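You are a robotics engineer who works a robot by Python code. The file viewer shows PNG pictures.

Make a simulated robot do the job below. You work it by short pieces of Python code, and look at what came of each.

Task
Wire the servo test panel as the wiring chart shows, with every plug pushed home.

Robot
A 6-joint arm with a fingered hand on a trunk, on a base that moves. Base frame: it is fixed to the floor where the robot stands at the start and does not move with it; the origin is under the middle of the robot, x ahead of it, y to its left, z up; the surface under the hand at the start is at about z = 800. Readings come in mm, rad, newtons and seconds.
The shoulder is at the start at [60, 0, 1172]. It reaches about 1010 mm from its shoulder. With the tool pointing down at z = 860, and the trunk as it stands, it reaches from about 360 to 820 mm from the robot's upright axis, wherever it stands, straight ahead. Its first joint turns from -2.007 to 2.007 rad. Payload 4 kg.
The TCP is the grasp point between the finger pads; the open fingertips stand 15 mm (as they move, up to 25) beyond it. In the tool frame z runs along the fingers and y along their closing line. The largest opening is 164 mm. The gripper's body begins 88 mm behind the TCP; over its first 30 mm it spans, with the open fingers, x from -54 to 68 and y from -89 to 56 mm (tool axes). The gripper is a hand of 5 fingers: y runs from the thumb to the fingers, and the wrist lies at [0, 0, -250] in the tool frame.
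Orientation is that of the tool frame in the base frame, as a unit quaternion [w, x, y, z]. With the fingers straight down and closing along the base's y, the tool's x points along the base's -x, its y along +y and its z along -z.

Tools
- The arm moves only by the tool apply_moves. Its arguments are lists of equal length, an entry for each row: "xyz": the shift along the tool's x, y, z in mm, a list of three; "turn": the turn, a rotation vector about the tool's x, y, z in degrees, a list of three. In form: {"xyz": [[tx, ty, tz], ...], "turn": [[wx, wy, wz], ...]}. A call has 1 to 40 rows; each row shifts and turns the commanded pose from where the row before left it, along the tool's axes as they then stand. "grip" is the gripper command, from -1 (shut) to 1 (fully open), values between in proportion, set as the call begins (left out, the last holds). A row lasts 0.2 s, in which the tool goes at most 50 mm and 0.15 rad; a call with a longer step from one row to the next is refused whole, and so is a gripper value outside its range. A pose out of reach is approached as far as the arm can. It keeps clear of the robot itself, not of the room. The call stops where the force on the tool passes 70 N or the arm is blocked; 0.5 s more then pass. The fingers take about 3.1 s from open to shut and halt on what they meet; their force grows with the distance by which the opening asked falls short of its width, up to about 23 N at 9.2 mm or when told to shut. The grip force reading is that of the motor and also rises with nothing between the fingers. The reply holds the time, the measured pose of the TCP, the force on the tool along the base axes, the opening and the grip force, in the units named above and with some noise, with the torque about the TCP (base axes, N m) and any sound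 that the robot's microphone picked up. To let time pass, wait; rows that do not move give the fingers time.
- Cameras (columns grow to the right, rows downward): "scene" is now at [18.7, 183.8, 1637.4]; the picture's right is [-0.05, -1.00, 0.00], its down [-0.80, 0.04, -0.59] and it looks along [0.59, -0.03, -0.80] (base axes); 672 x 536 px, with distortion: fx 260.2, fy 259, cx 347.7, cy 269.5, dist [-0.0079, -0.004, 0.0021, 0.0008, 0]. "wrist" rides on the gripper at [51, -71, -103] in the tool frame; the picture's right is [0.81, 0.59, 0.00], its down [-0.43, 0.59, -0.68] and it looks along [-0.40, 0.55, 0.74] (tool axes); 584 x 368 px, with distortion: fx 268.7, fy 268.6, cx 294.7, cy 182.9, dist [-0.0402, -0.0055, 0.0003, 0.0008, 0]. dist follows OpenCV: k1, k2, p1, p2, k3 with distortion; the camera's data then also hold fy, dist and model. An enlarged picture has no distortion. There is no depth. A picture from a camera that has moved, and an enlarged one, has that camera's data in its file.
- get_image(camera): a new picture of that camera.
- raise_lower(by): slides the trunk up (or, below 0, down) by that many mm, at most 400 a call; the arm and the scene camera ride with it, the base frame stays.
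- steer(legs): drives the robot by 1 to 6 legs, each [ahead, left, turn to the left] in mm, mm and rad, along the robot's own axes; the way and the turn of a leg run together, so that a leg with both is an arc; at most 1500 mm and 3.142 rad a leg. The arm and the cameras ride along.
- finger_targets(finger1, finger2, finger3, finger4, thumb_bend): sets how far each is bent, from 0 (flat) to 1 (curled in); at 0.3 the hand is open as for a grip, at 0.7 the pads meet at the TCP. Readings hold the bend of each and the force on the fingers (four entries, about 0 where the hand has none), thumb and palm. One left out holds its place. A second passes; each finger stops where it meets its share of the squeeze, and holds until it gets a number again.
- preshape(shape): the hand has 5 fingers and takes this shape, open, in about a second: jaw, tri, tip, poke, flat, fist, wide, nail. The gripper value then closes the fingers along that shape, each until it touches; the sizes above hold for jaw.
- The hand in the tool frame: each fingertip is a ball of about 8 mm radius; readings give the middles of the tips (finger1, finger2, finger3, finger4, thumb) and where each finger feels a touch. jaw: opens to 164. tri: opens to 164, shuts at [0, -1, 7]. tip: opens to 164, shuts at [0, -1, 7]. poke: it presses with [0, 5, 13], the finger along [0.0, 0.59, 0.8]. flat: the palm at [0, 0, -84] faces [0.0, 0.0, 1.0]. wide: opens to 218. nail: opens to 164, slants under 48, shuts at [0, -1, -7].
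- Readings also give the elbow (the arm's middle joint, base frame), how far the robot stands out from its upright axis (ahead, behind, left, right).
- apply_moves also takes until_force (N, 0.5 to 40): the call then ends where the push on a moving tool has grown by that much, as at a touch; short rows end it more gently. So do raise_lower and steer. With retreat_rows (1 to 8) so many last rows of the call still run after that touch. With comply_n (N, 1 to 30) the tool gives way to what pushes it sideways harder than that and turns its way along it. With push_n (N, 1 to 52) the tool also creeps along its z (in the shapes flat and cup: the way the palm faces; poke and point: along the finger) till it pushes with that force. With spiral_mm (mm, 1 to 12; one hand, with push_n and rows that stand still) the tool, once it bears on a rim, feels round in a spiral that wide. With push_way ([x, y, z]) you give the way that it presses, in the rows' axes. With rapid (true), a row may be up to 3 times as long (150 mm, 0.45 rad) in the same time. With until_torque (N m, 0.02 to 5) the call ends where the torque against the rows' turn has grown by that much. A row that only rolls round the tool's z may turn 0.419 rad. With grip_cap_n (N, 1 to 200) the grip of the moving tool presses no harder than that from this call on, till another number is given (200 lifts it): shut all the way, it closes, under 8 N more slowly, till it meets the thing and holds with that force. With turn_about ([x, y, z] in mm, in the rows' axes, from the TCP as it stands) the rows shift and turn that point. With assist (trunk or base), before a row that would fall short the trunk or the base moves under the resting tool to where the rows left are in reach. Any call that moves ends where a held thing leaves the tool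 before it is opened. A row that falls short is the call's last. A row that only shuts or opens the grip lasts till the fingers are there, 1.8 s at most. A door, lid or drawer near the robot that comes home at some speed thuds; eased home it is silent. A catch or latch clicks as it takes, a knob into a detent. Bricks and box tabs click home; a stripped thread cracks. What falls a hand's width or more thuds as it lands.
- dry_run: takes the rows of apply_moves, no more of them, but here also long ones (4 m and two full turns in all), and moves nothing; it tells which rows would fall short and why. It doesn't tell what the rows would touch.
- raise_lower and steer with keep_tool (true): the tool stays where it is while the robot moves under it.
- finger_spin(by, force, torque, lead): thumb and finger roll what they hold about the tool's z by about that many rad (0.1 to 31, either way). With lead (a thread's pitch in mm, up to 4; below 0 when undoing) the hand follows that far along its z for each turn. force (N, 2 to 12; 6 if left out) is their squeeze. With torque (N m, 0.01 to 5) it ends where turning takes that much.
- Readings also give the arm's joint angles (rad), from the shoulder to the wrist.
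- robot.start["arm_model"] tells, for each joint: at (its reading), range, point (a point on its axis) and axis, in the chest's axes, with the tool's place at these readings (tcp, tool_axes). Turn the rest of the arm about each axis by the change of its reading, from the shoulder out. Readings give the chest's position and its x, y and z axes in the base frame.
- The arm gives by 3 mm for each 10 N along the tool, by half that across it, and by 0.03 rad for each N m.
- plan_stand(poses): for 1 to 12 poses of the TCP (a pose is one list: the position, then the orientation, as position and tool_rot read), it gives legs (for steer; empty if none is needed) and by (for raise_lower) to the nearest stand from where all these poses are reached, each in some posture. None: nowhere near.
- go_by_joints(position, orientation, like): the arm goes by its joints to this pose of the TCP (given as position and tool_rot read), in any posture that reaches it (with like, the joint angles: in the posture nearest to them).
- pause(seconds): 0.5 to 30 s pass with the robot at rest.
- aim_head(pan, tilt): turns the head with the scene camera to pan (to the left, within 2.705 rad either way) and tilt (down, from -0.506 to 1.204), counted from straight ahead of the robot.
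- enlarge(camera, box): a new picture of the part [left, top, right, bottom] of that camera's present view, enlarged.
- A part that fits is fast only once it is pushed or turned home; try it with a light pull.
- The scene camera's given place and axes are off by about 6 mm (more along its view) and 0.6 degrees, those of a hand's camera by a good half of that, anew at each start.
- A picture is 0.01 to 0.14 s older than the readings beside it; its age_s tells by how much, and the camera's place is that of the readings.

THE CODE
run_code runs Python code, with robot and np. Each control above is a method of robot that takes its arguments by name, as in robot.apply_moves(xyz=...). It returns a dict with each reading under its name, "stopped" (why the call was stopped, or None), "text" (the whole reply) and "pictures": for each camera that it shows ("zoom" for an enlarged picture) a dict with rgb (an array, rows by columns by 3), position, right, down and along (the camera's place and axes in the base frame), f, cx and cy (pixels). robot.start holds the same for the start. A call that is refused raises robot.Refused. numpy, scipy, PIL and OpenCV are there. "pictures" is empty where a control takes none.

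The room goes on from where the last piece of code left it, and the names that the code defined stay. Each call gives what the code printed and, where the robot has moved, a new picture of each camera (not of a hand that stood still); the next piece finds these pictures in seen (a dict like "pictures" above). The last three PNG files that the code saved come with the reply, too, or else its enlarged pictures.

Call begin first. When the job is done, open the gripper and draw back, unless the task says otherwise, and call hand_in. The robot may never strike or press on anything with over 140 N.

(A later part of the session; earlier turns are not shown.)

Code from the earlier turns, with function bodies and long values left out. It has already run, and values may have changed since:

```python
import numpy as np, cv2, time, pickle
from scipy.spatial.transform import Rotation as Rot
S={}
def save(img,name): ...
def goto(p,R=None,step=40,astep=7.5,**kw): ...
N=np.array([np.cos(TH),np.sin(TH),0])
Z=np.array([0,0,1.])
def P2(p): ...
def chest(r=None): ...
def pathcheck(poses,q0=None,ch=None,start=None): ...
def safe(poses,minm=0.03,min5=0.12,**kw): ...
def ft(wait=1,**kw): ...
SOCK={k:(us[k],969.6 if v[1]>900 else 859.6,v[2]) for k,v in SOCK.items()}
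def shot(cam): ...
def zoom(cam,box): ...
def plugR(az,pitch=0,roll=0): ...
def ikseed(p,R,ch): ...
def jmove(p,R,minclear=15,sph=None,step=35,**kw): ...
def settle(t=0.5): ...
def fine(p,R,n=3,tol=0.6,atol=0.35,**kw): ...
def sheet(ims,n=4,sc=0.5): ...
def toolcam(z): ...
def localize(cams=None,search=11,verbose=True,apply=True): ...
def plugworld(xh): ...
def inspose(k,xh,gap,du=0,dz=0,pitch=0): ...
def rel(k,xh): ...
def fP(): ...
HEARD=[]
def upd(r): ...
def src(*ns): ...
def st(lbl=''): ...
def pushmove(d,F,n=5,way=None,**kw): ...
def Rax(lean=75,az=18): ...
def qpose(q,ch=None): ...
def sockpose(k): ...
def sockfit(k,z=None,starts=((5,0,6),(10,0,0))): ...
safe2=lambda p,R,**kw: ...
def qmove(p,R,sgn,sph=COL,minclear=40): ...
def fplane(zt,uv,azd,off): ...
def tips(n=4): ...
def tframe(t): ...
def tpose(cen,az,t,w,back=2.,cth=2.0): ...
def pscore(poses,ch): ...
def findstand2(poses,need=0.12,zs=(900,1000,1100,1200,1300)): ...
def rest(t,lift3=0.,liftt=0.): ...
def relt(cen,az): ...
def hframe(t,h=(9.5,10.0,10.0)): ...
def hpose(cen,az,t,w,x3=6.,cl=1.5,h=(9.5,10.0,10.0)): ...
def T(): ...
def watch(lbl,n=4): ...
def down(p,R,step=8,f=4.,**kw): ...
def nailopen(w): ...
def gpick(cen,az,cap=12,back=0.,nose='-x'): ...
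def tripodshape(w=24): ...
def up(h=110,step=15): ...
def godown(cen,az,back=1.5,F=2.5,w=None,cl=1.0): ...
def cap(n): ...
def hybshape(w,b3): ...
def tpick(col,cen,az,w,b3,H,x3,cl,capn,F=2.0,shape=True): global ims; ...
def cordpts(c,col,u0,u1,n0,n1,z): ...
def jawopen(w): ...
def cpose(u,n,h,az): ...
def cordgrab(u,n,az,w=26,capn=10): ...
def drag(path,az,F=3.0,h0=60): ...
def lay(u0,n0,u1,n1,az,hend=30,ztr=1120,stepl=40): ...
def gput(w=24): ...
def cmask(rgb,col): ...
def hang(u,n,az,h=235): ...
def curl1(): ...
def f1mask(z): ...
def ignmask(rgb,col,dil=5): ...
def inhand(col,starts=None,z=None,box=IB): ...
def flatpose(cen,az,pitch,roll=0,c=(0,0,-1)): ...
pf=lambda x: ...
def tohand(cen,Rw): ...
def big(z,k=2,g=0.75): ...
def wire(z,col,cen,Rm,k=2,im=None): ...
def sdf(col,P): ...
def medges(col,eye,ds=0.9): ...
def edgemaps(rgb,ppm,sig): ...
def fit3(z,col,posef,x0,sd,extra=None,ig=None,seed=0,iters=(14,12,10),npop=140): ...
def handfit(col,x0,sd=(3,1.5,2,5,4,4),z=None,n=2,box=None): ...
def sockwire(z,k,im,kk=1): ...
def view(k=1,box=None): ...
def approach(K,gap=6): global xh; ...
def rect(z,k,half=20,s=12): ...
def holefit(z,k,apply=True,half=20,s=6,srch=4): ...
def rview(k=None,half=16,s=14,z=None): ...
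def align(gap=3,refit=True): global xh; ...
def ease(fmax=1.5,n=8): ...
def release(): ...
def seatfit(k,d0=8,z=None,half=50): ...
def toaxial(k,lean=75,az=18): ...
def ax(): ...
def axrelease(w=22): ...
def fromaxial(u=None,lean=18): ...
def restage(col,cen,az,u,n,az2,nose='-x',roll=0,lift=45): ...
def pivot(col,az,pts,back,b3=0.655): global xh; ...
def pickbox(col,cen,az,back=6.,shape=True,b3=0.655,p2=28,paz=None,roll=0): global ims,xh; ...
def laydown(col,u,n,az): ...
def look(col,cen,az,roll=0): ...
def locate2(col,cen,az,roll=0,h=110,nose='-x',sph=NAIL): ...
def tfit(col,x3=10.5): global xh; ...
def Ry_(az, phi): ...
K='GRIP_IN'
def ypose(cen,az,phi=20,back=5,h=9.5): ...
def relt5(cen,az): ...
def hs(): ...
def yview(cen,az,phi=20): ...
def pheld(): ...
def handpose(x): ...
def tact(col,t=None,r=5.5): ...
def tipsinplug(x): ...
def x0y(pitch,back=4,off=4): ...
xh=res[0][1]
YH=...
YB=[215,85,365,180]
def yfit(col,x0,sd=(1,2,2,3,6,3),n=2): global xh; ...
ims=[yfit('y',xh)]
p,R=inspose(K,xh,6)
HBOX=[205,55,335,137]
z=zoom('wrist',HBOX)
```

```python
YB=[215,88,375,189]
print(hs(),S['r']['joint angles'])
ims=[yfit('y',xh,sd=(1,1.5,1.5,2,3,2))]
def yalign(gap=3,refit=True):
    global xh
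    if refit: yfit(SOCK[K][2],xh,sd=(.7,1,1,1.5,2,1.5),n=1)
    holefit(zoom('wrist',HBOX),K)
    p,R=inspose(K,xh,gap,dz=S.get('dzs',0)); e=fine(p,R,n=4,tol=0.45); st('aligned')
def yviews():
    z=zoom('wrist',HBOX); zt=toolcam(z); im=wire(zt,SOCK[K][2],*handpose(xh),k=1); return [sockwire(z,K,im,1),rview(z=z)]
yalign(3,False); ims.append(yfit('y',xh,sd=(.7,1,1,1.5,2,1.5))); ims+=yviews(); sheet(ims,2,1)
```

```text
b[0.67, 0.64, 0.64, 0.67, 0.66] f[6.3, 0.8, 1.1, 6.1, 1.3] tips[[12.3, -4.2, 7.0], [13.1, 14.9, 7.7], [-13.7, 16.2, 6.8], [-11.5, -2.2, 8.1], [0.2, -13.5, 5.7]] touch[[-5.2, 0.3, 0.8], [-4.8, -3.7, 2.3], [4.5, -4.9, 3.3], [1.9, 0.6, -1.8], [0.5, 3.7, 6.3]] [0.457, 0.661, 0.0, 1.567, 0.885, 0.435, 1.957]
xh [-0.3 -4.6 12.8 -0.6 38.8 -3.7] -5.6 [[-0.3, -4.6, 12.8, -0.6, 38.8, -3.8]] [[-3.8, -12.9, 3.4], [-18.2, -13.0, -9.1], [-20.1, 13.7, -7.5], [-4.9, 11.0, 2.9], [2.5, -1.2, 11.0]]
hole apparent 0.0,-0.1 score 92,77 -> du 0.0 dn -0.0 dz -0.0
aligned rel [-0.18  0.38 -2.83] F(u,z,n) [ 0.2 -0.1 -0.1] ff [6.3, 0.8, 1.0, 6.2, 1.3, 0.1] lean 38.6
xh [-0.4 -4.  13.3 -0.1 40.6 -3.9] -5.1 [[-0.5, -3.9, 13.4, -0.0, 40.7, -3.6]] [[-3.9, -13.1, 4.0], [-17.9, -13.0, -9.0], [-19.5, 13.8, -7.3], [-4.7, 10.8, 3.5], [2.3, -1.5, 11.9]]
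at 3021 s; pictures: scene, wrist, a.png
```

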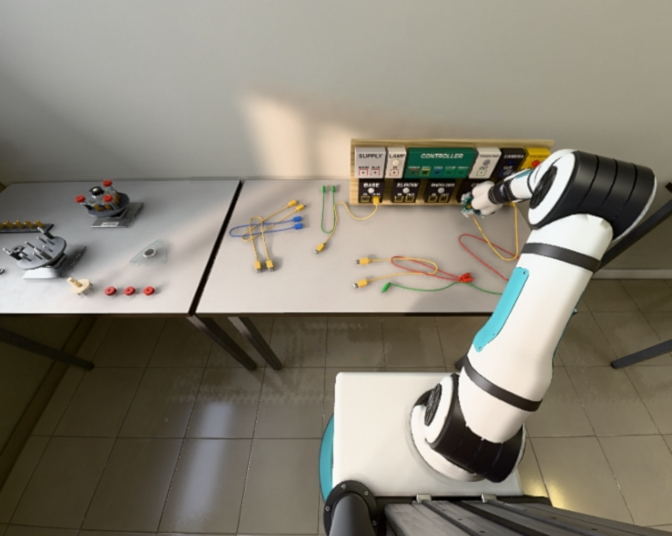

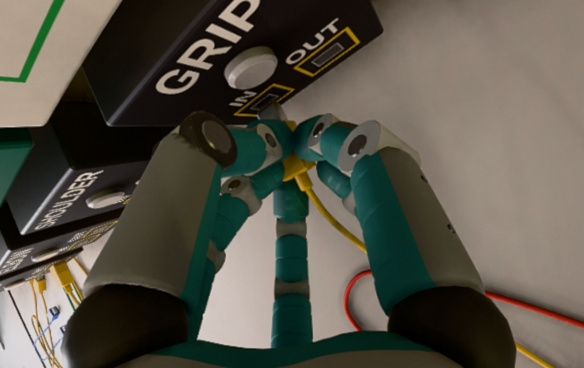

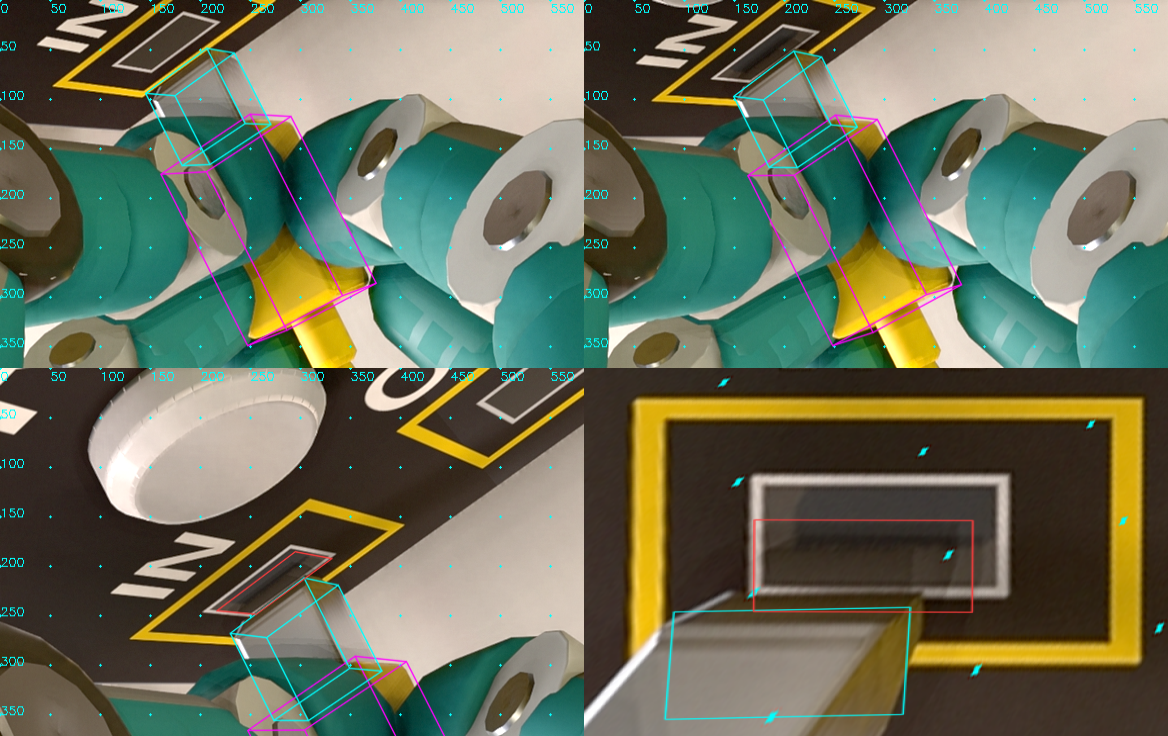

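```python
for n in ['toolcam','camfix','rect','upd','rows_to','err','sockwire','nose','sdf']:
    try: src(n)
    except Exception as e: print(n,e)
for i in range(6):
    settle(0.5); z=zoom('wrist',HBOX); zt=toolcam(z)
    Rz_=np.c_[z['right'],z['down'],z['along']]@np.c_[zt['right'],zt['down'],zt['along']].T; pz=z['position']-Rz_@zt['position']
    print(P2(S['p']).round(2),P2(pz).round(2),np.degrees(Rot.from_matrix(S['R'].T@Rz_).as_rotvec()).round(2),S['r']['joint angles'],end=' '); holefit(z,K,apply=False)
```

```text
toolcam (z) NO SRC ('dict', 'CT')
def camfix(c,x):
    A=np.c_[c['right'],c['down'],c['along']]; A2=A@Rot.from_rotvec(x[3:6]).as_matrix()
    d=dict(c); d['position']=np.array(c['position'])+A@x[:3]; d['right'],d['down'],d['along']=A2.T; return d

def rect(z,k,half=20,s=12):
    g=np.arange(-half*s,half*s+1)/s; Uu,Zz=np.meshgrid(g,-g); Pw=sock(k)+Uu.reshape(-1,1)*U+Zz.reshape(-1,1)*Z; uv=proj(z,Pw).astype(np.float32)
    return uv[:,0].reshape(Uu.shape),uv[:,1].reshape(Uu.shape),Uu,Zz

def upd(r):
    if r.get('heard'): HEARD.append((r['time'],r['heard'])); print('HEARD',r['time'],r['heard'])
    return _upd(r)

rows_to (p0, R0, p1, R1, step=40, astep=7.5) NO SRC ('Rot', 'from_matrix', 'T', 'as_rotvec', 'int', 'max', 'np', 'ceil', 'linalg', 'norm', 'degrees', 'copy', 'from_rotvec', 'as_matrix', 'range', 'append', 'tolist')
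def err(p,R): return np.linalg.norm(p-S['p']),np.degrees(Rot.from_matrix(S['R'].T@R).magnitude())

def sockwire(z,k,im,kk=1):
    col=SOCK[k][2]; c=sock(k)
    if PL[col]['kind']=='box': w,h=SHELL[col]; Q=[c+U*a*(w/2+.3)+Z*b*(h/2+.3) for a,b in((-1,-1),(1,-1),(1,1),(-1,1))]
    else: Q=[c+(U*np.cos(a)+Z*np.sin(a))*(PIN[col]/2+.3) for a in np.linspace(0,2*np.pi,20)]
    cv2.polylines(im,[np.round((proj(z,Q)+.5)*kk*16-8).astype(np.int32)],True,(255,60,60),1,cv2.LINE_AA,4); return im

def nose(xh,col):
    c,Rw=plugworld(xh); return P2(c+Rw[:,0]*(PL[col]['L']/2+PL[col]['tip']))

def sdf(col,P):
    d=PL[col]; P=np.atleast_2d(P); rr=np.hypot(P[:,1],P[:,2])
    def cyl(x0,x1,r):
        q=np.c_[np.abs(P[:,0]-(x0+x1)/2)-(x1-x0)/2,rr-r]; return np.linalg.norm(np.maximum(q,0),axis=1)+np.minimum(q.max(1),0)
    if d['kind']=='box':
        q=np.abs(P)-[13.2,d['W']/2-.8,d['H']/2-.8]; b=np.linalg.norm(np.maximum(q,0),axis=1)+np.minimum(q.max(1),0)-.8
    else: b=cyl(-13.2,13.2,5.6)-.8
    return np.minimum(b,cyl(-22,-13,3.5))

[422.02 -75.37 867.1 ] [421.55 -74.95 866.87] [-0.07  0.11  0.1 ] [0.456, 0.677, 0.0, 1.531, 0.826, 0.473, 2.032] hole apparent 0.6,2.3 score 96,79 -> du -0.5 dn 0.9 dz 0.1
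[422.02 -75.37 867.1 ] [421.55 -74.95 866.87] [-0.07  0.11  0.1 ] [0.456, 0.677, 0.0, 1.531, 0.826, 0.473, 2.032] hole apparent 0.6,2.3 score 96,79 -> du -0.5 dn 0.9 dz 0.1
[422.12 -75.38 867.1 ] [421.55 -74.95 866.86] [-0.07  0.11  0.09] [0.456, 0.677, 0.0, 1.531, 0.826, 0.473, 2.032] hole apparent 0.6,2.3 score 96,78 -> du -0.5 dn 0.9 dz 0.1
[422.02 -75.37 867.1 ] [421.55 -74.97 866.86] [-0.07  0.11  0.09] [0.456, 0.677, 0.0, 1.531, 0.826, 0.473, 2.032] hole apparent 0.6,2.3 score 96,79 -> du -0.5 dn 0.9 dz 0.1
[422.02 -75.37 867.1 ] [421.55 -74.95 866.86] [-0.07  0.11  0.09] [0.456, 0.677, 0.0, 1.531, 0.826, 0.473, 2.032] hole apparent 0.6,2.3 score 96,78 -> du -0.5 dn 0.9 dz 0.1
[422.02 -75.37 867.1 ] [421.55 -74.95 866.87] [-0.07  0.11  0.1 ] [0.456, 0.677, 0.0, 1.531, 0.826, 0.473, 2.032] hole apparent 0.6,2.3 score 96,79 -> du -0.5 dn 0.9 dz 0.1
at 3024 s; pictures: scene, wrist, 3461_zoom.png, 3463_zoom.png, 3465_zoom.png
```

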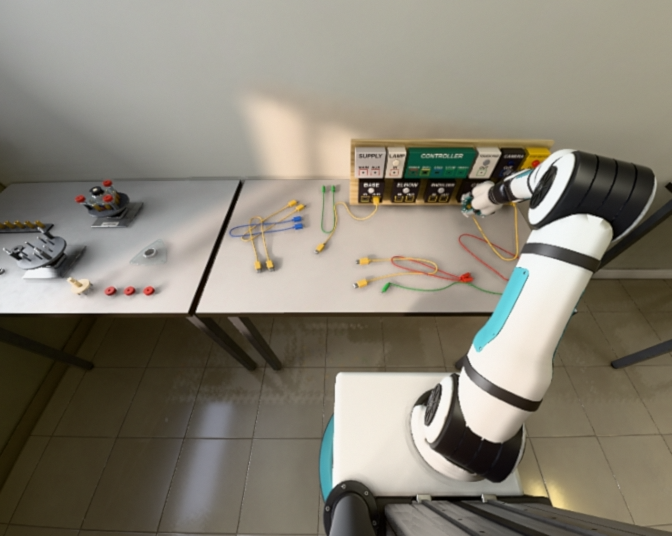

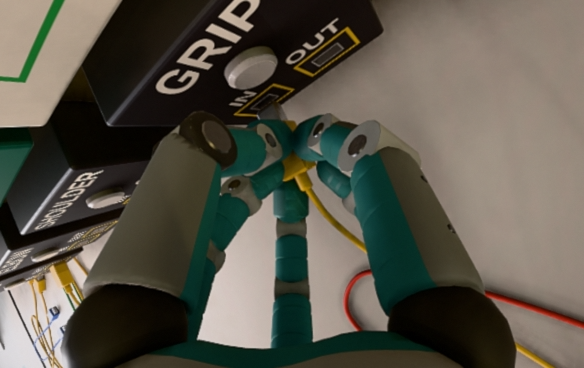

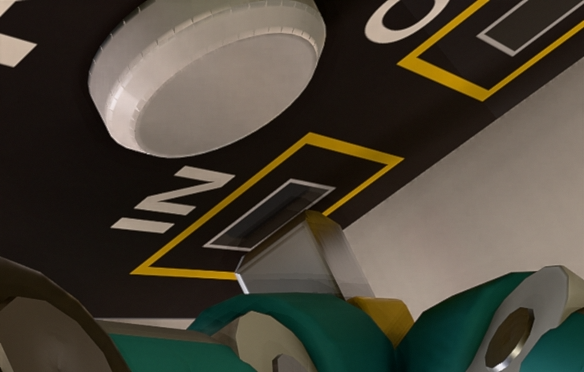

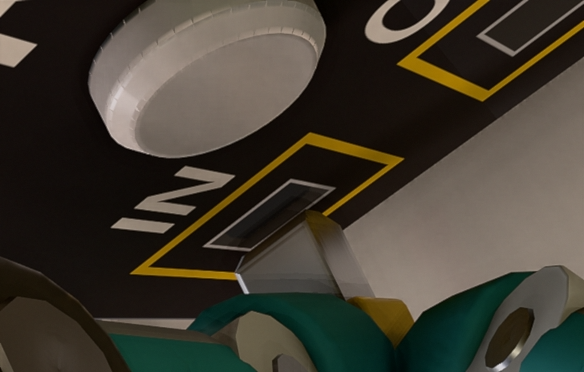

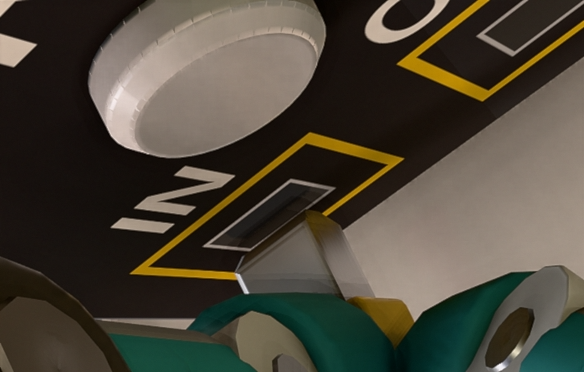

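```python
def zS(box):
    z=toolcam(zoom('wrist',box)); d=dict(z); R=S['R']; d['position']=S['p']+R@z['position']
    for k in('right','down','along'): d[k]=R@z[k]
    return d
def yviews(box=None):
    z=zS(box or HBOX); im=wire(z,SOCK[K][2],*plugworld(xh),k=1); return [sockwire(z,K,im,1),rview(z=z)]
def ystep(gap):
    holefit(zS(HBOX),K); r0=rel(K,xh); p,R=inspose(K,xh,gap,dz=S.get('dzs',0)); goto(p,R); settle(0.6); print('was',r0,'now',rel(K,xh),fP())
ystep(2.5); ystep(1.5); holefit(zS(HBOX),K); print(rel(K,xh)); ims=yviews()
r=goto(S['p']+N*7,step=1.0,until_force=2.5); print(r['stopped']); st('in'); holefit(zS(HBOX),K); print(rel(K,xh)); ims+=yviews(); sheet(ims,2,1)
```

```text
hole apparent 0.5,1.6 score 90,78 -> du -0.3 dn 0.6 dz 0.0
was [-0.43 -1.23 -3.62] now [-0.99 -0.26 -1.92] [-0.1 -0.3  0.2]
hole apparent -0.3,0.1 score 81,75 -> du -0.3 dn 0.0 dz 0.0
was [-0.65 -0.26 -1.97] now [ 0.61  0.43 -1.33] [0.1 0.1 0.1]
hole apparent 0.1,-0.5 score 70,74 -> du 0.3 dn -0.2 dz -0.0
[ 0.27  0.43 -1.13]
stopped in row 5: the force on the tool changed by as much as was asked; the commanded pose now lies on the row's line, as far along as the tool got
in rel [ 0.66 -0.89  2.03] F(u,z,n) [-0.1 -0.6 -2. ] ff [7.3, 3.6, 4.9, 6.2, 0.4, 0.1] lean 40.9
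hole apparent 1.1,2.0 score 50,38 -> du 0.1 dn 0.8 dz 0.0
[ 0.54 -0.89  1.26]
at 3028 s; pictures: scene, wrist, a.png
```

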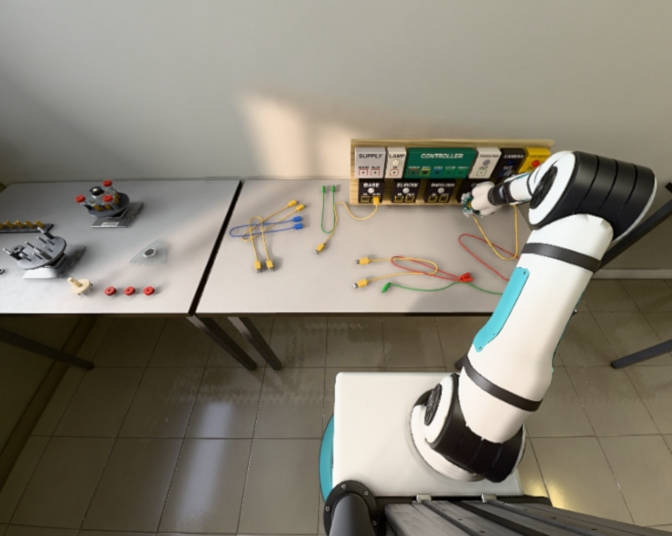

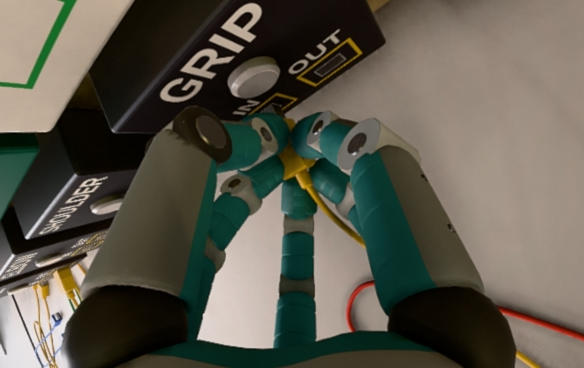

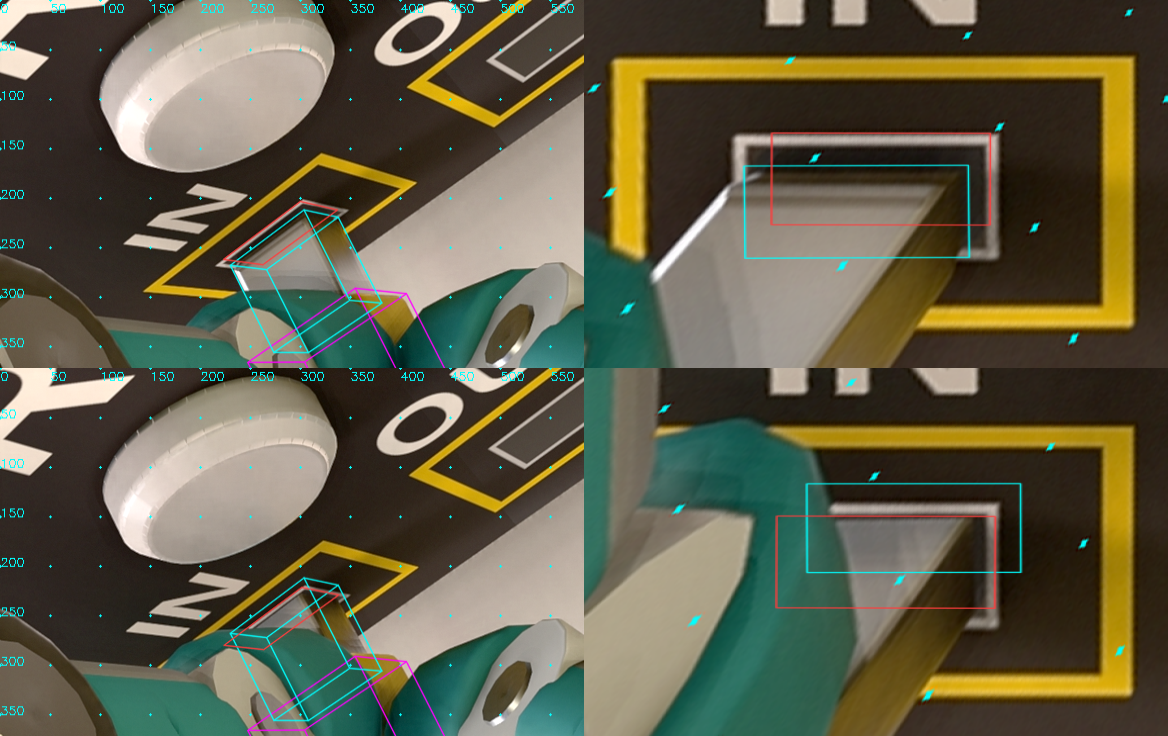

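```python
ims=[]
for F in (5,8,11):
    r=pushmove(Z*0,F,6); st(f'F{F}'); print(hs(),S['r']['wrist_torque']); ims.append(yviews([205,70,365,171])[0])
    if not pheld() or rel(K,xh)[2]>11: break
ims.append(shot('wrist')['rgb']); sheet(ims,2,1)
```

```text
F5 rel [0.81 0.77 0.52] F(u,z,n) [ 0.2 -0.8 -4.3] ff [7.2, 4.3, 5.6, 6.3, 0.1, 0.1] lean 41.0
b[0.67, 0.66, 0.66, 0.68, 0.66] f[7.2, 4.3, 5.6, 6.3, 0.1] tips[[12.9, -5.1, 6.9], [7.9, 14.7, 6.7], [-6.9, 16.0, 5.3], [-12.1, -3.0, 6.8], [-0.5, -18.1, 7.2]] touch[[-6.1, 0.4, 0.9], [-2.7, -4.1, -1.3], [1.4, -4.1, 2.9], [3.7, -0.4, 0.8], None] [0.02, 0.09, 0.01]
F8 rel [1.95 0.95 3.86] F(u,z,n) [ 0.7  0.  -5.5] ff [7.6, 4.7, 6.2, 5.7, 0.3, 0.1] lean 40.8
b[0.67, 0.66, 0.66, 0.68, 0.66] f[7.6, 4.7, 6.2, 5.7, 0.3] tips[[12.9, -5.1, 6.9], [7.9, 14.7, 6.7], [-6.9, 16.0, 5.3], [-12.1, -3.0, 6.8], [-0.5, -18.1, 7.2]] touch[[-4.8, 0.6, 0.7], [-3.0, -3.1, -0.8], [0.9, -5.0, 1.8], [3.1, 0.2, 0.5], None] [-0.05, 0.06, -0.01]
F11 rel [0.95 1.51 8.36] F(u,z,n) [ 0.3  1.5 -4.9] ff [7.9, 7.2, 8.9, 7.1, 0.0, 0.0] lean 40.9
b[0.67, 0.64, 0.64, 0.68, 0.66] f[7.9, 7.2, 8.9, 7.1, 0.0] tips[[12.3, -1.9, 5.8], [13.8, 13.9, 7.3], [-12.9, 15.3, 7.7], [-12.2, 0.3, 6.6], [-0.9, -15.9, 6.9]] touch[[-3.5, -0.2, 0.7], [-5.2, -0.6, 2.1], [4.6, -2.1, 0.3], [2.8, 0.1, 2.2], None] [-0.03, 0.03, -0.01]
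at 3035 s; pictures: scene, wrist, a.png
```

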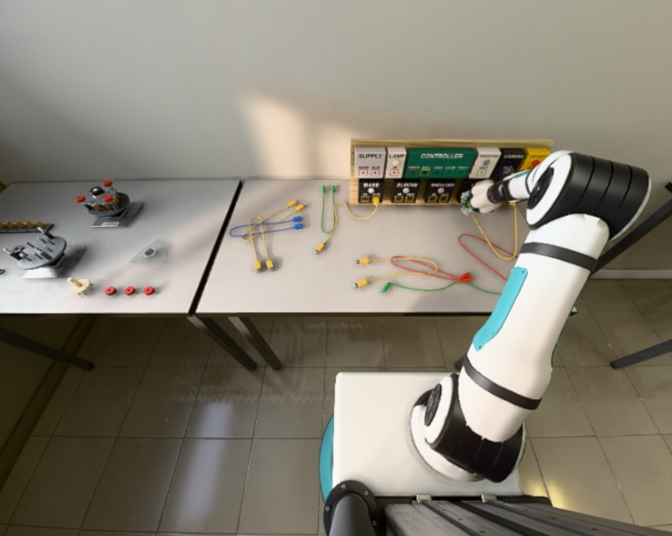

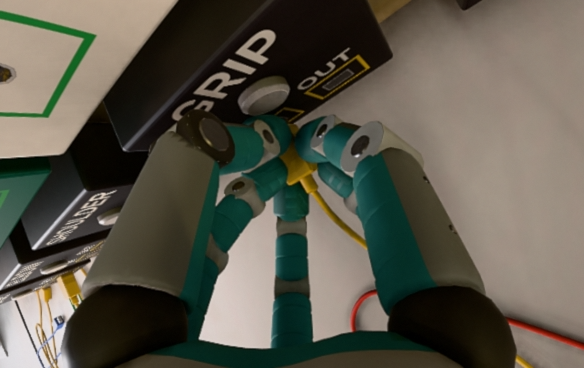

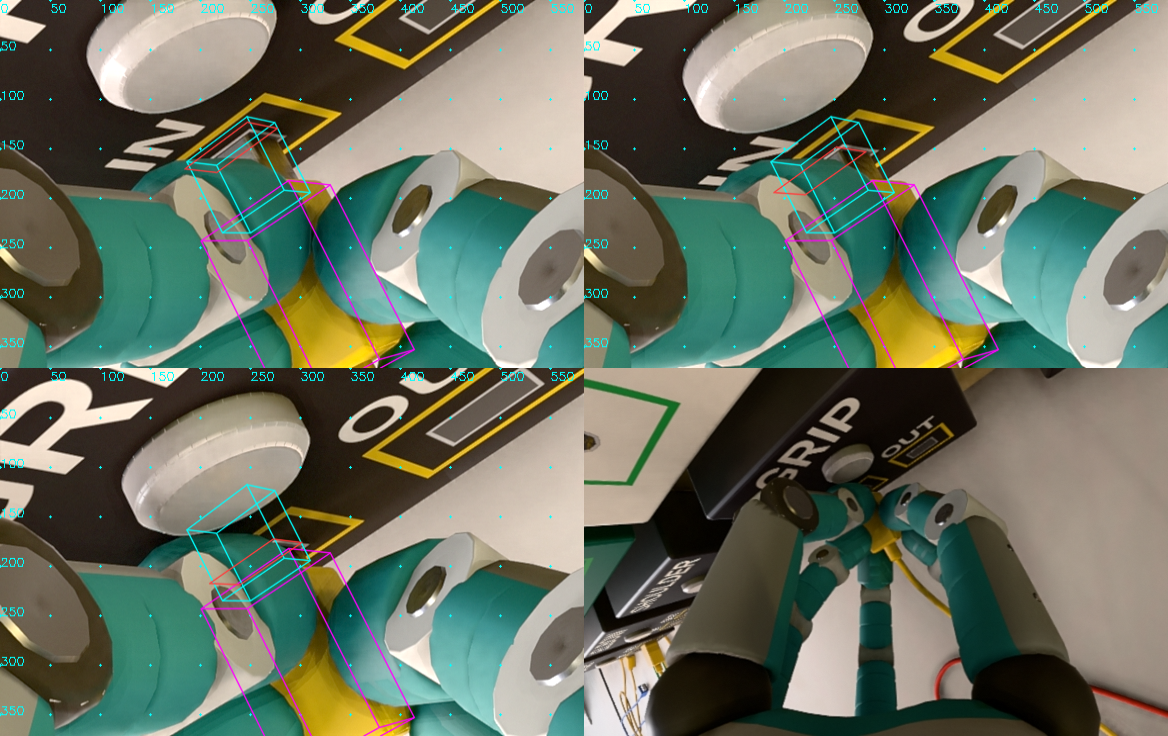

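```python
def pinchpt(): t=np.array(S['r']['fingertips']); return (t[0]+t[3])/2
def leanby(deg,n=None,**kw):
    # rotate about the pinch line (tool x); positive = more end-on
    c=pinchpt(); n=n or int(abs(deg)/3)+1; Rn=S['R']@Rot.from_euler('x',deg,degrees=True).as_matrix()
    sg=1 if (Rn[2,2]>S['R'][2,2])==(deg>0) else -1
    Rn=S['R']@Rot.from_euler('x',sg*deg,degrees=True).as_matrix(); pn=S['p']+S['R']@c-Rn@c
    q,m,m5=pathcheck([(pn,Rn)]); print('path',np.round(q,2),round(m,2),round(m5,2))
    if m<0.03 or m5<0.12: raise Exception('path')
    return upd(robot.apply_moves(xyz=[[0,0,0]]*n,turn=[[sg*deg/n,0,0]]*n,turn_about=c.tolist(),**kw))
def pinchrel(): return (P2(S['p']+S['R']@pinchpt())-[SOCK[K][0],-35,SOCK[K][1]]).round(1)
ease(1.5); ims=[]
ft(finger2=0.58,finger3=0.58,wait=0.8); print(hs(),fP(),pinchrel()); ims.append(zoom('wrist',[205,70,365,171])['rgb'])
for k in range(2):
    r=leanby(15,8); settle(0.6); print(r['stopped'],hs(),fP(),pinchrel(),np.degrees(np.arcsin(S['R'][:,2]@N)).round(1)); ims.append(zoom('wrist',[205,70,365,171])['rgb'])
    if not pheld() or np.abs(fP()).max()>4: break
ims.append(shot('wrist')['rgb']); sheet(ims,2,1)
```

```text
eased [-0.3  0.3  0.1] [7.6, 4.1, 5.6, 6.6, 0.6, 0.1]
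b[0.66, 0.58, 0.57, 0.67, 0.65] f[6.4, 0.0, 0.1, 6.6, 0.1] tips[[13.9, -5.4, 8.2], [17.8, 28.9, 5.8], [-16.9, 29.5, 4.9], [-12.0, -2.8, 8.6], [0.2, -16.3, 5.7]] touch[[-6.0, -0.1, 0.1], None, None, [3.4, 0.3, -1.2], None] [-0.4  0.1  0.5] [  4.1 -23.1   4.7]
path [0.48 0.69 0.   1.69 1.87 0.46 1.01] 0.87 0.4
None b[0.67, 0.58, 0.57, 0.67, 0.65] f[6.3, 0.0, 0.1, 6.4, 0.0] tips[[12.4, -4.9, 8.0], [17.8, 28.9, 5.8], [-16.9, 30.5, 4.0], [-12.0, -2.8, 8.6], [0.2, -16.3, 5.7]] touch[[-4.5, 0.1, -0.2], None, None, [3.1, -0.8, 0.7], None] [ 0.1  0.1 -0. ] [  3.1 -25.1   4.4] 55.7
path [0.5  0.75 0.   1.78 2.34 0.75 0.52] 0.52 0.59
None b[0.67, 0.58, 0.57, 0.67, 0.65] f[5.9, 0.1, 0.1, 6.6, 0.0] tips[[12.4, -4.9, 8.0], [17.8, 28.9, 5.8], [-16.9, 30.5, 4.0], [-11.7, -1.5, 8.7], [0.2, -16.3, 5.7]] touch[[-5.1, 1.3, -0.2], None, None, [1.8, -1.6, 0.5], None] [-0.6 -0.4 -0.1] [  1.8 -24.2   3.3] 70.9
at 3049 s; pictures: scene, wrist, a.png
```

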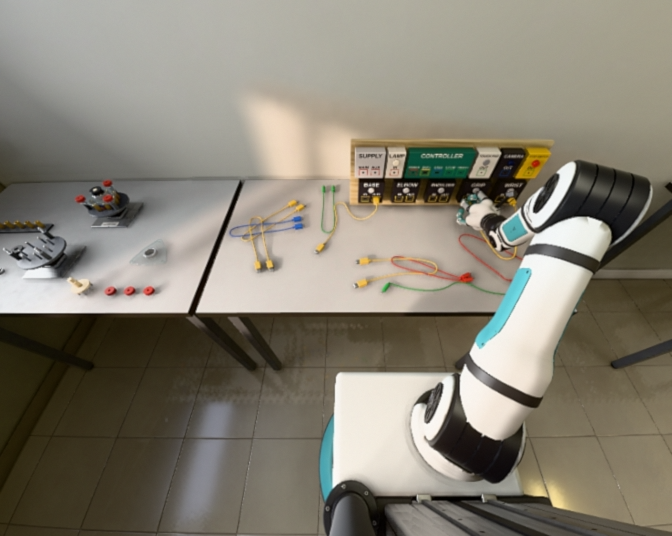

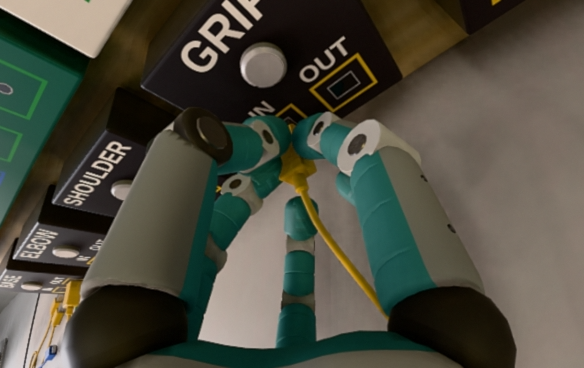

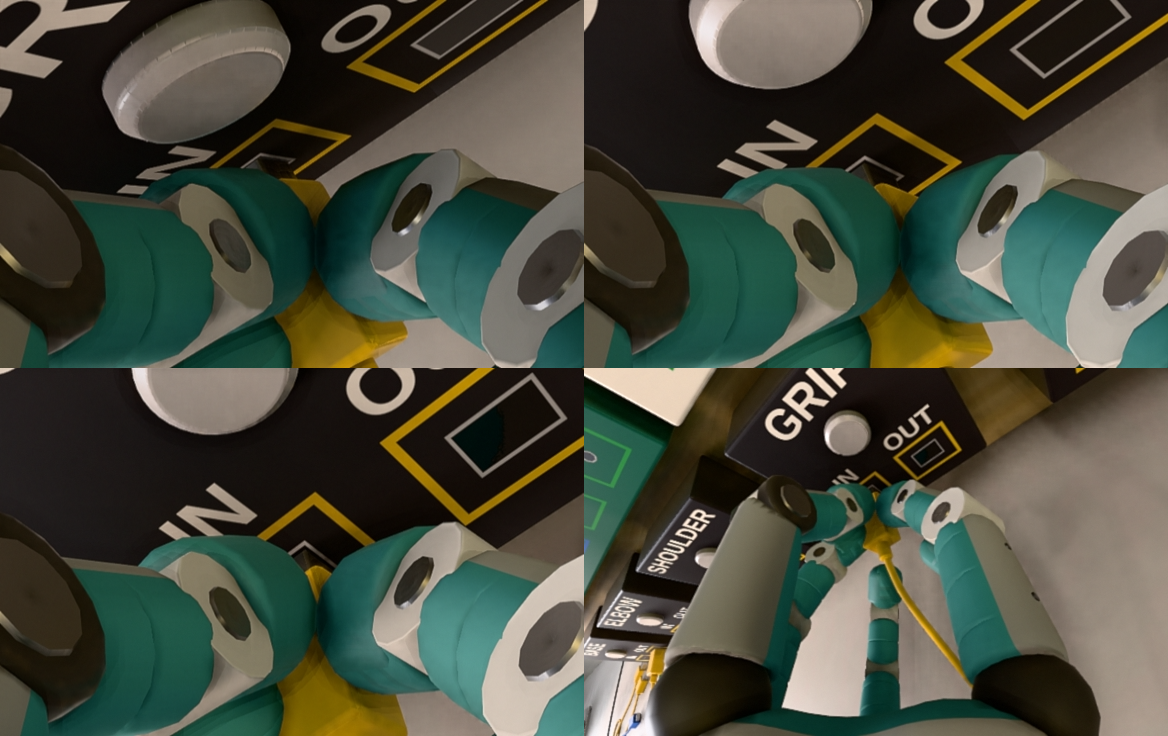

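```python
ft(finger2=0.72,finger3=0.72,thumb_bend=0.72,wait=0.8); print(hs(),fP(),pinchrel()); ims=[zoom('wrist',[205,70,365,171])['rgb']]
ease(1.5); print(hs(),fP(),pinchrel())
for F in (6,10,14):
    r=pushmove(Z*0,F,8); settle(0.5); print(F,fP(),pinchrel(),hs()); ims.append(zoom('wrist',[205,70,365,171])['rgb'])
    if HEARD and HEARD[-1][0]>S['r']['time']-3.5: break
    if pinchrel()[1]>-12.5: break
sheet(ims,2,1)
```

```text
b[0.67, 0.63, 0.62, 0.67, 0.68] f[6.6, 2.1, 2.0, 6.0, 10.5] tips[[12.9, -3.8, 7.4], [12.2, 14.5, 9.6], [-13.0, 16.9, 8.9], [-11.8, -1.0, 7.7], [-0.5, -7.4, 5.2]] touch[[-5.1, -0.1, -0.4], [-3.9, -4.1, -1.6], [3.7, -4.7, -1.8], [2.2, -0.9, 0.7], [1.4, 5.1, 1.5]] [0.  2.6 1. ] [  1.4 -25.1   3.2]
eased [-1.   0.7  0.9] [5.4, 3.1, 3.2, 5.5, 11.3, 0.0]
b[0.68, 0.62, 0.62, 0.68, 0.71] f[5.4, 3.1, 3.2, 5.5, 11.3] tips[[13.0, -3.6, 7.6], [12.3, 16.7, 10.9], [-13.4, 18.8, 10.5], [-13.6, 0.1, 6.9], [-0.8, -6.8, 5.0]] touch[[-5.8, 1.2, -1.0], [-5.0, -4.1, -2.2], [4.3, -4.3, -2.7], [4.7, -1.5, 1.3], [1.8, 6.3, 2.9]] [-1.   0.7  0.9] [  1.7 -25.9   5.7]
6 [-1.3  2.3 -5.4] [  3.  -26.1   5.9] b[0.68, 0.62, 0.62, 0.68, 0.72] f[6.3, 3.2, 3.2, 6.7, 12.4] tips[[12.7, -2.1, 5.7], [12.3, 16.7, 10.9], [-12.8, 19.2, 10.3], [-13.6, 0.1, 6.9], [-0.7, -5.1, 5.4]] touch[[-5.8, 0.9, 0.9], [-4.5, -2.8, -1.6], [4.2, -6.0, -1.6], [4.4, -0.6, 2.4], [1.6, 3.8, 1.9]]
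10 [-1.3  3.9 -9.8] [  3.4 -24.8   6.5] b[0.68, 0.62, 0.61, 0.68, 0.72] f[6.9, 3.5, 3.5, 7.5, 13.3] tips[[12.7, -2.1, 5.7], [12.3, 16.7, 10.9], [-12.8, 19.2, 10.3], [-13.2, 0.9, 7.5], [0.4, -3.7, 4.0]] touch[[-5.8, 1.1, 0.8], [-4.2, -3.9, -1.8], [3.6, -4.3, -2.5], [3.5, -0.3, 2.0], [0.3, 3.2, 2.1]]
14 [ -1.5   4.4 -13.3] [  3.1 -23.2   7.2] b[0.68, 0.62, 0.61, 0.68, 0.73] f[7.3, 3.5, 3.8, 7.8, 13.8] tips[[12.4, -1.6, 5.9], [12.0, 17.9, 10.8], [-12.8, 19.2, 10.3], [-11.7, 0.4, 7.4], [-0.1, -2.6, 4.2]] touch[[-5.8, 1.4, 0.5], [-3.8, -3.8, -1.5], [4.1, -4.0, -2.7], [1.5, -0.9, 1.9], [1.1, 3.6, 2.3]]
at 3063 s; pictures: scene, wrist, a.png
```

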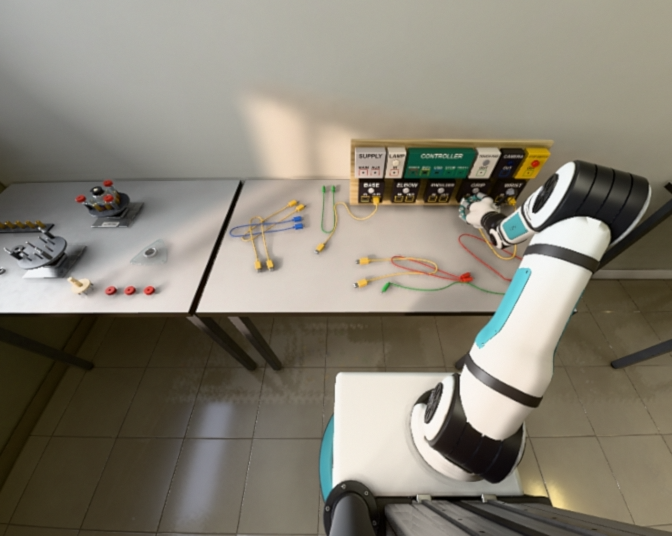

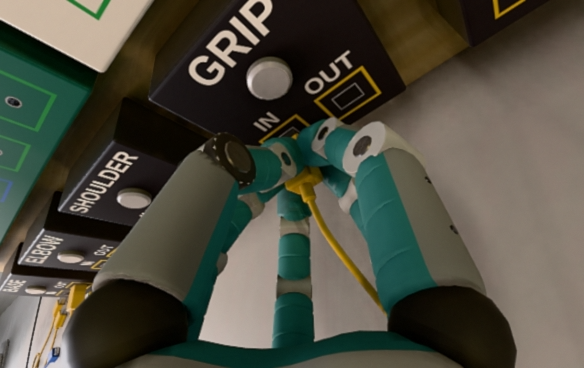

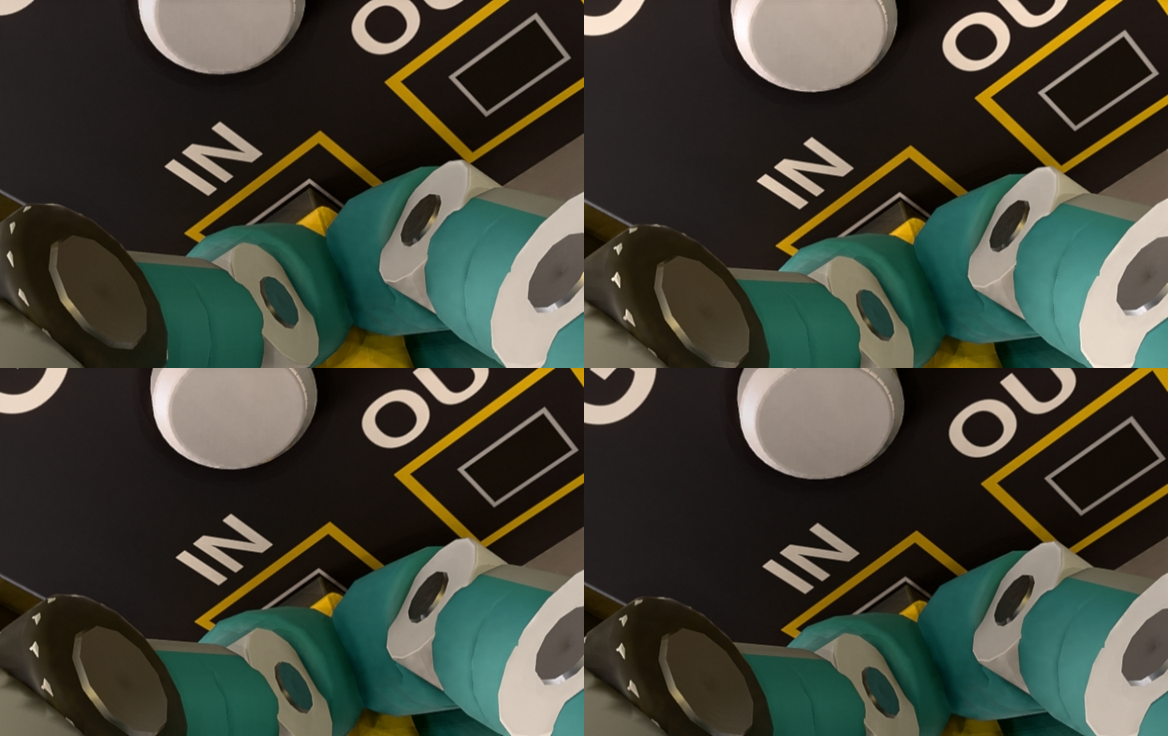

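```python
goto(S['p']-N*2.5); settle(); print(fP())
ft(thumb_bend=0.60,wait=0.8); print(hs(),fP(),pinchrel())
ease(1.5); print(hs(),pinchrel())
z=zoom('wrist',[225,95,365,183]); save(big(z,2),'a.png')
```

```text
[-1.7  3.8 -8.2]
b[0.68, 0.63, 0.62, 0.67, 0.6] f[7.4, 1.6, 2.0, 8.4, 0.0] tips[[12.1, -3.4, 5.2], [11.7, 16.5, 9.8], [-13.1, 18.1, 10.1], [-13.5, -2.1, 7.2], [0.3, -28.8, 7.3]] touch[[-5.0, 1.3, 0.6], [-4.0, -5.8, -1.3], [3.9, -4.9, -3.0], [2.4, 0.2, 2.5], None] [-1.2  1.8 -7.1] [  2.1 -23.3   6.9]
eased [-0.1  0.6 -0.7] [6.0, 1.4, 2.5, 5.8, 0.1, 0.1]
b[0.68, 0.63, 0.62, 0.68, 0.6] f[6.0, 1.4, 2.5, 5.8, 0.1] tips[[12.1, -3.4, 5.2], [11.7, 16.5, 9.8], [-14.0, 18.3, 9.3], [-12.5, -4.1, 7.2], [0.3, -28.8, 7.3]] touch[[-6.2, 0.9, 2.1], [-3.5, -5.4, -1.1], [5.5, -4.8, -1.2], [2.3, 1.6, 6.2], None] [  1.9 -24.1  10.7]
at 3069 s; pictures: scene, wrist, a.png
```

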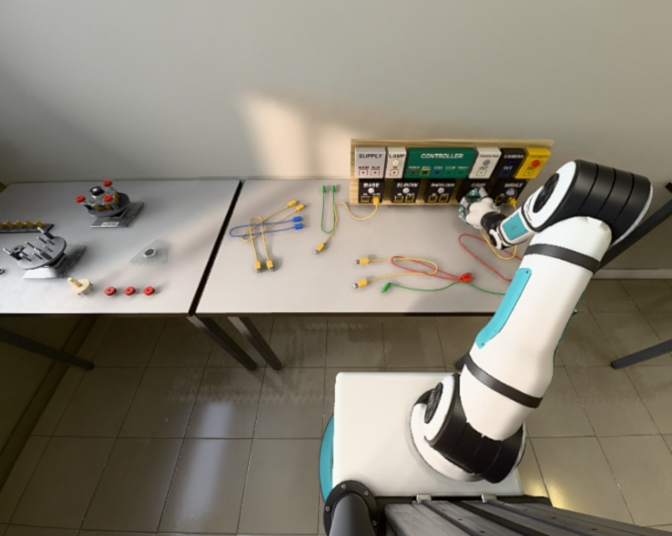

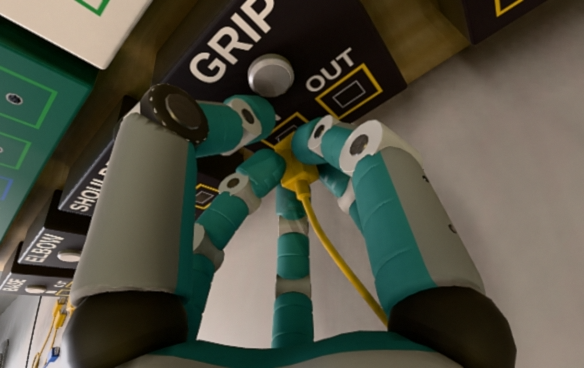

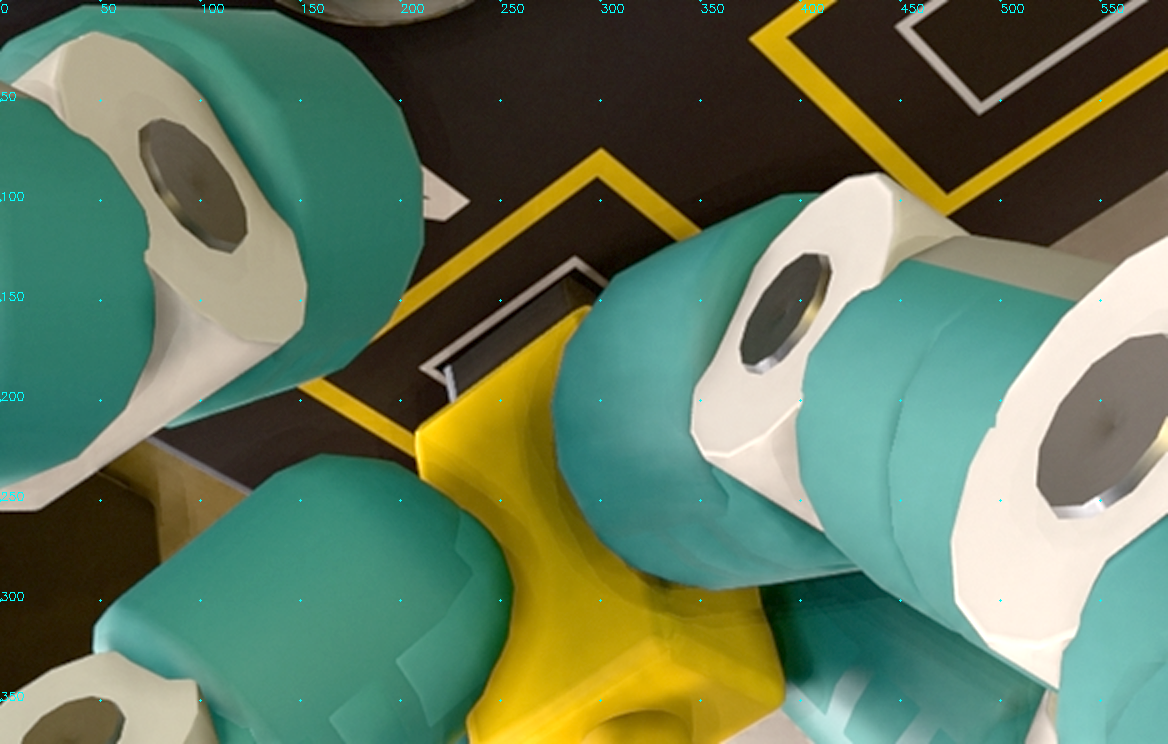

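```python
YB=[222,100,372,194]
ims=[yfit('y',x0y(70,0,6),sd=(1.5,2.5,2.5,4,7,4))]
z=zS([222,90,362,178]); holefit(z,K)
def pose(): 
    c,Rw=plugworld(xh); M=plugR(0).T@Rw; e=Rot.from_matrix(M).as_euler('ZYX',degrees=True); return 'tip du,dz,depth',rel(K,xh),'yaw,pitch(up+),roll',(e*[1,-1,1]).round(1)
print(pose()); ims+=yviews([222,90,362,178]); sheet(ims,2,1)
```

```text
xh [-1.6  4.  14.1  2.4 72.7 -3.1] -9.7 [[-1.7, 4.1, 14.2, 2.3, 72.7, -3.2]] [[-6.8, -13.9, 9.0], [-8.3, -12.4, -11.3], [-8.3, 13.4, -11.5], [-3.7, 10.5, 10.4], [3.2, -3.8, 33.2]]
hole apparent -0.5,1.5 score 30,14 -> du -1.3 dn 1.3 dz 0.2
('tip du,dz,depth', array([-0.14,  0.29,  5.53]), 'yaw,pitch(up+),roll', array([ 2.7, -1.3,  1.1]))
at 3069 s; pictures: a.png
```

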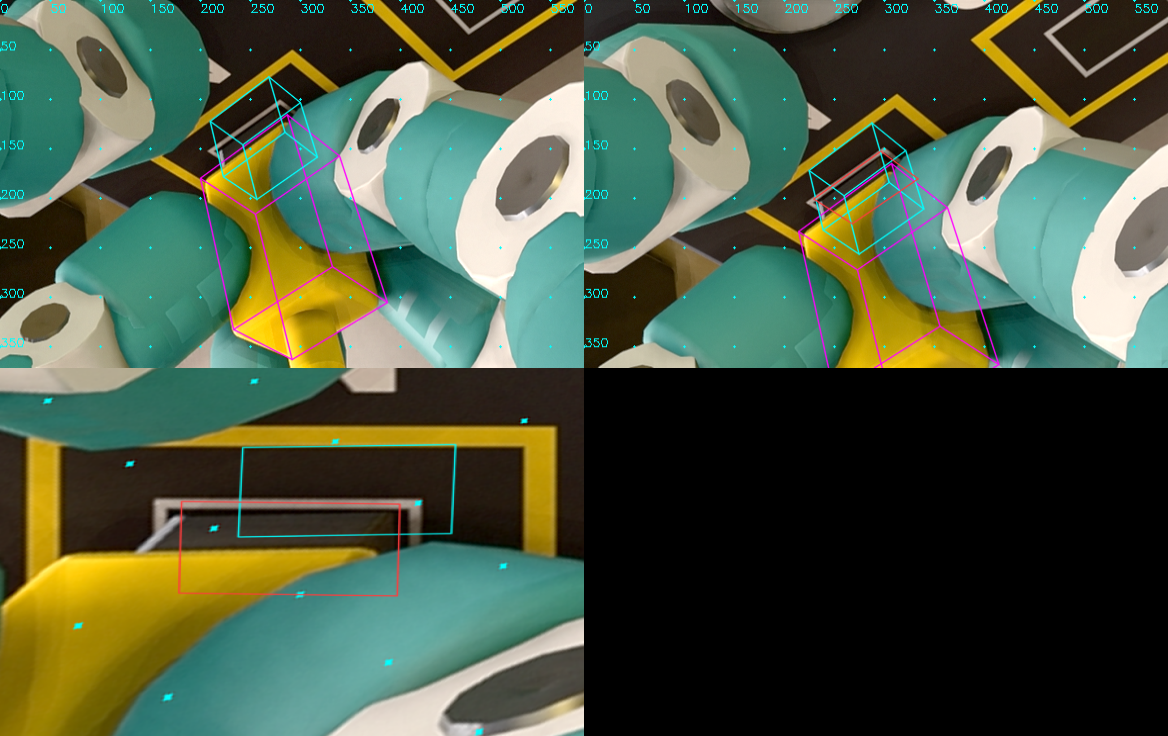

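```python
ims=[]
ft(finger2=0.74,finger3=0.74,wait=0.8); print(hs(),fP(),pinchrel())
ease(1.5); print(hs())
for F in (6,10,14):
    r=pushmove(Z*0,F,8); settle(0.5); print(F,fP(),pinchrel(),hs(),S['r']['wrist_torque']); ims.append(zoom('wrist',YB)['rgb'])
    if HEARD and HEARD[-1][0]>S['r']['time']-3.5: break
    if pinchrel()[1]>-15 or np.abs(fP()[:2]).max()>3.5: break
ims.append(yfit('y',xh,sd=(1.5,2.5,2.5,4,5,4))); print(pose())
sheet(ims,2,1)
```

```text
b[0.68, 0.64, 0.62, 0.67, 0.6] f[6.2, 5.2, 4.9, 7.4, 0.0] tips[[11.3, -4.2, 5.5], [11.2, 14.1, 8.2], [-13.2, 16.5, 9.8], [-11.8, -4.7, 8.2], [0.3, -28.8, 7.3]] touch[[-5.0, 2.2, 1.2], [-3.2, -3.7, -0.1], [3.3, -4.5, -1.6], [0.7, 2.4, 4.7], None] [-1.  -1.8 -1.6] [  5.1 -24.    9.4]
eased [-0.9 -1.4 -0.2] [6.1, 4.6, 4.8, 7.5, 0.0, 0.1]
b[0.68, 0.64, 0.62, 0.67, 0.6] f[6.1, 4.6, 4.8, 7.5, 0.0] tips[[11.3, -4.2, 5.5], [11.2, 14.1, 8.2], [-13.2, 16.5, 9.8], [-11.8, -4.7, 8.2], [0.3, -28.8, 7.3]] touch[[-5.6, 1.0, 1.9], [-4.3, -3.9, 0.4], [4.2, -4.3, -2.5], [1.2, 1.7, 3.9], None]
6 [-1.2  0.6 -6.3] [  4.9 -23.7   8.8] b[0.68, 0.64, 0.62, 0.67, 0.6] f[6.8, 5.0, 4.8, 8.9, 0.0] tips[[11.3, -4.2, 5.5], [11.2, 14.1, 8.2], [-13.2, 16.5, 9.8], [-11.8, -4.7, 8.2], [0.3, -28.8, 7.3]] touch[[-5.4, 0.8, 0.3], [-4.1, -3.7, 0.0], [2.9, -4.9, -1.6], [0.5, 0.9, 5.0], None] [0.04, -0.07, 0.08]
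10 [ -1.6   1.6 -10.1] [  3.3 -24.1   8.4] b[0.69, 0.64, 0.62, 0.67, 0.6] f[7.4, 5.3, 5.1, 10.0, 0.0] tips[[11.3, -4.2, 5.5], [11.2, 14.1, 8.2], [-13.2, 16.5, 9.8], [-11.8, -4.7, 8.2], [0.3, -28.8, 7.3]] touch[[-5.3, 1.4, 0.6], [-4.8, -4.2, -0.5], [3.7, -3.6, -2.4], [1.1, 0.3, 5.4], None] [0.08, 0.02, 0.08]
14 [ -1.5   1.1 -13.1] [  3.3 -22.5   9. ] b[0.69, 0.64, 0.62, 0.67, 0.6] f[7.8, 5.8, 5.7, 10.9, 0.1] tips[[11.0, -4.1, 4.7], [9.7, 13.6, 8.5], [-13.2, 16.5, 9.8], [-11.8, -4.7, 8.2], [0.3, -28.8, 7.3]] touch[[-6.9, 1.2, 1.0], [-2.1, -4.1, -0.1], [3.2, -4.5, -1.3], [0.7, 0.7, 5.2], None] [0.08, 0.03, 0.11]
xh [-3.2  3.7 13.8  2.3 74.6 -5.7] -7.8 [[-3.2, 3.7, 13.8, 2.3, 74.6, -5.8]] [[-7.3, -14.9, 8.4], [-8.2, -11.7, -9.4], [-6.8, 11.3, -10.2], [-2.8, 7.7, 10.4], [2.2, -6.9, 32.5]]
('tip du,dz,depth', array([-1.63, -2.32,  7.71]), 'yaw,pitch(up+),roll', array([ 2.9, -3.4, -1.5]))
at 3079 s; pictures: scene, wrist, a.png
```

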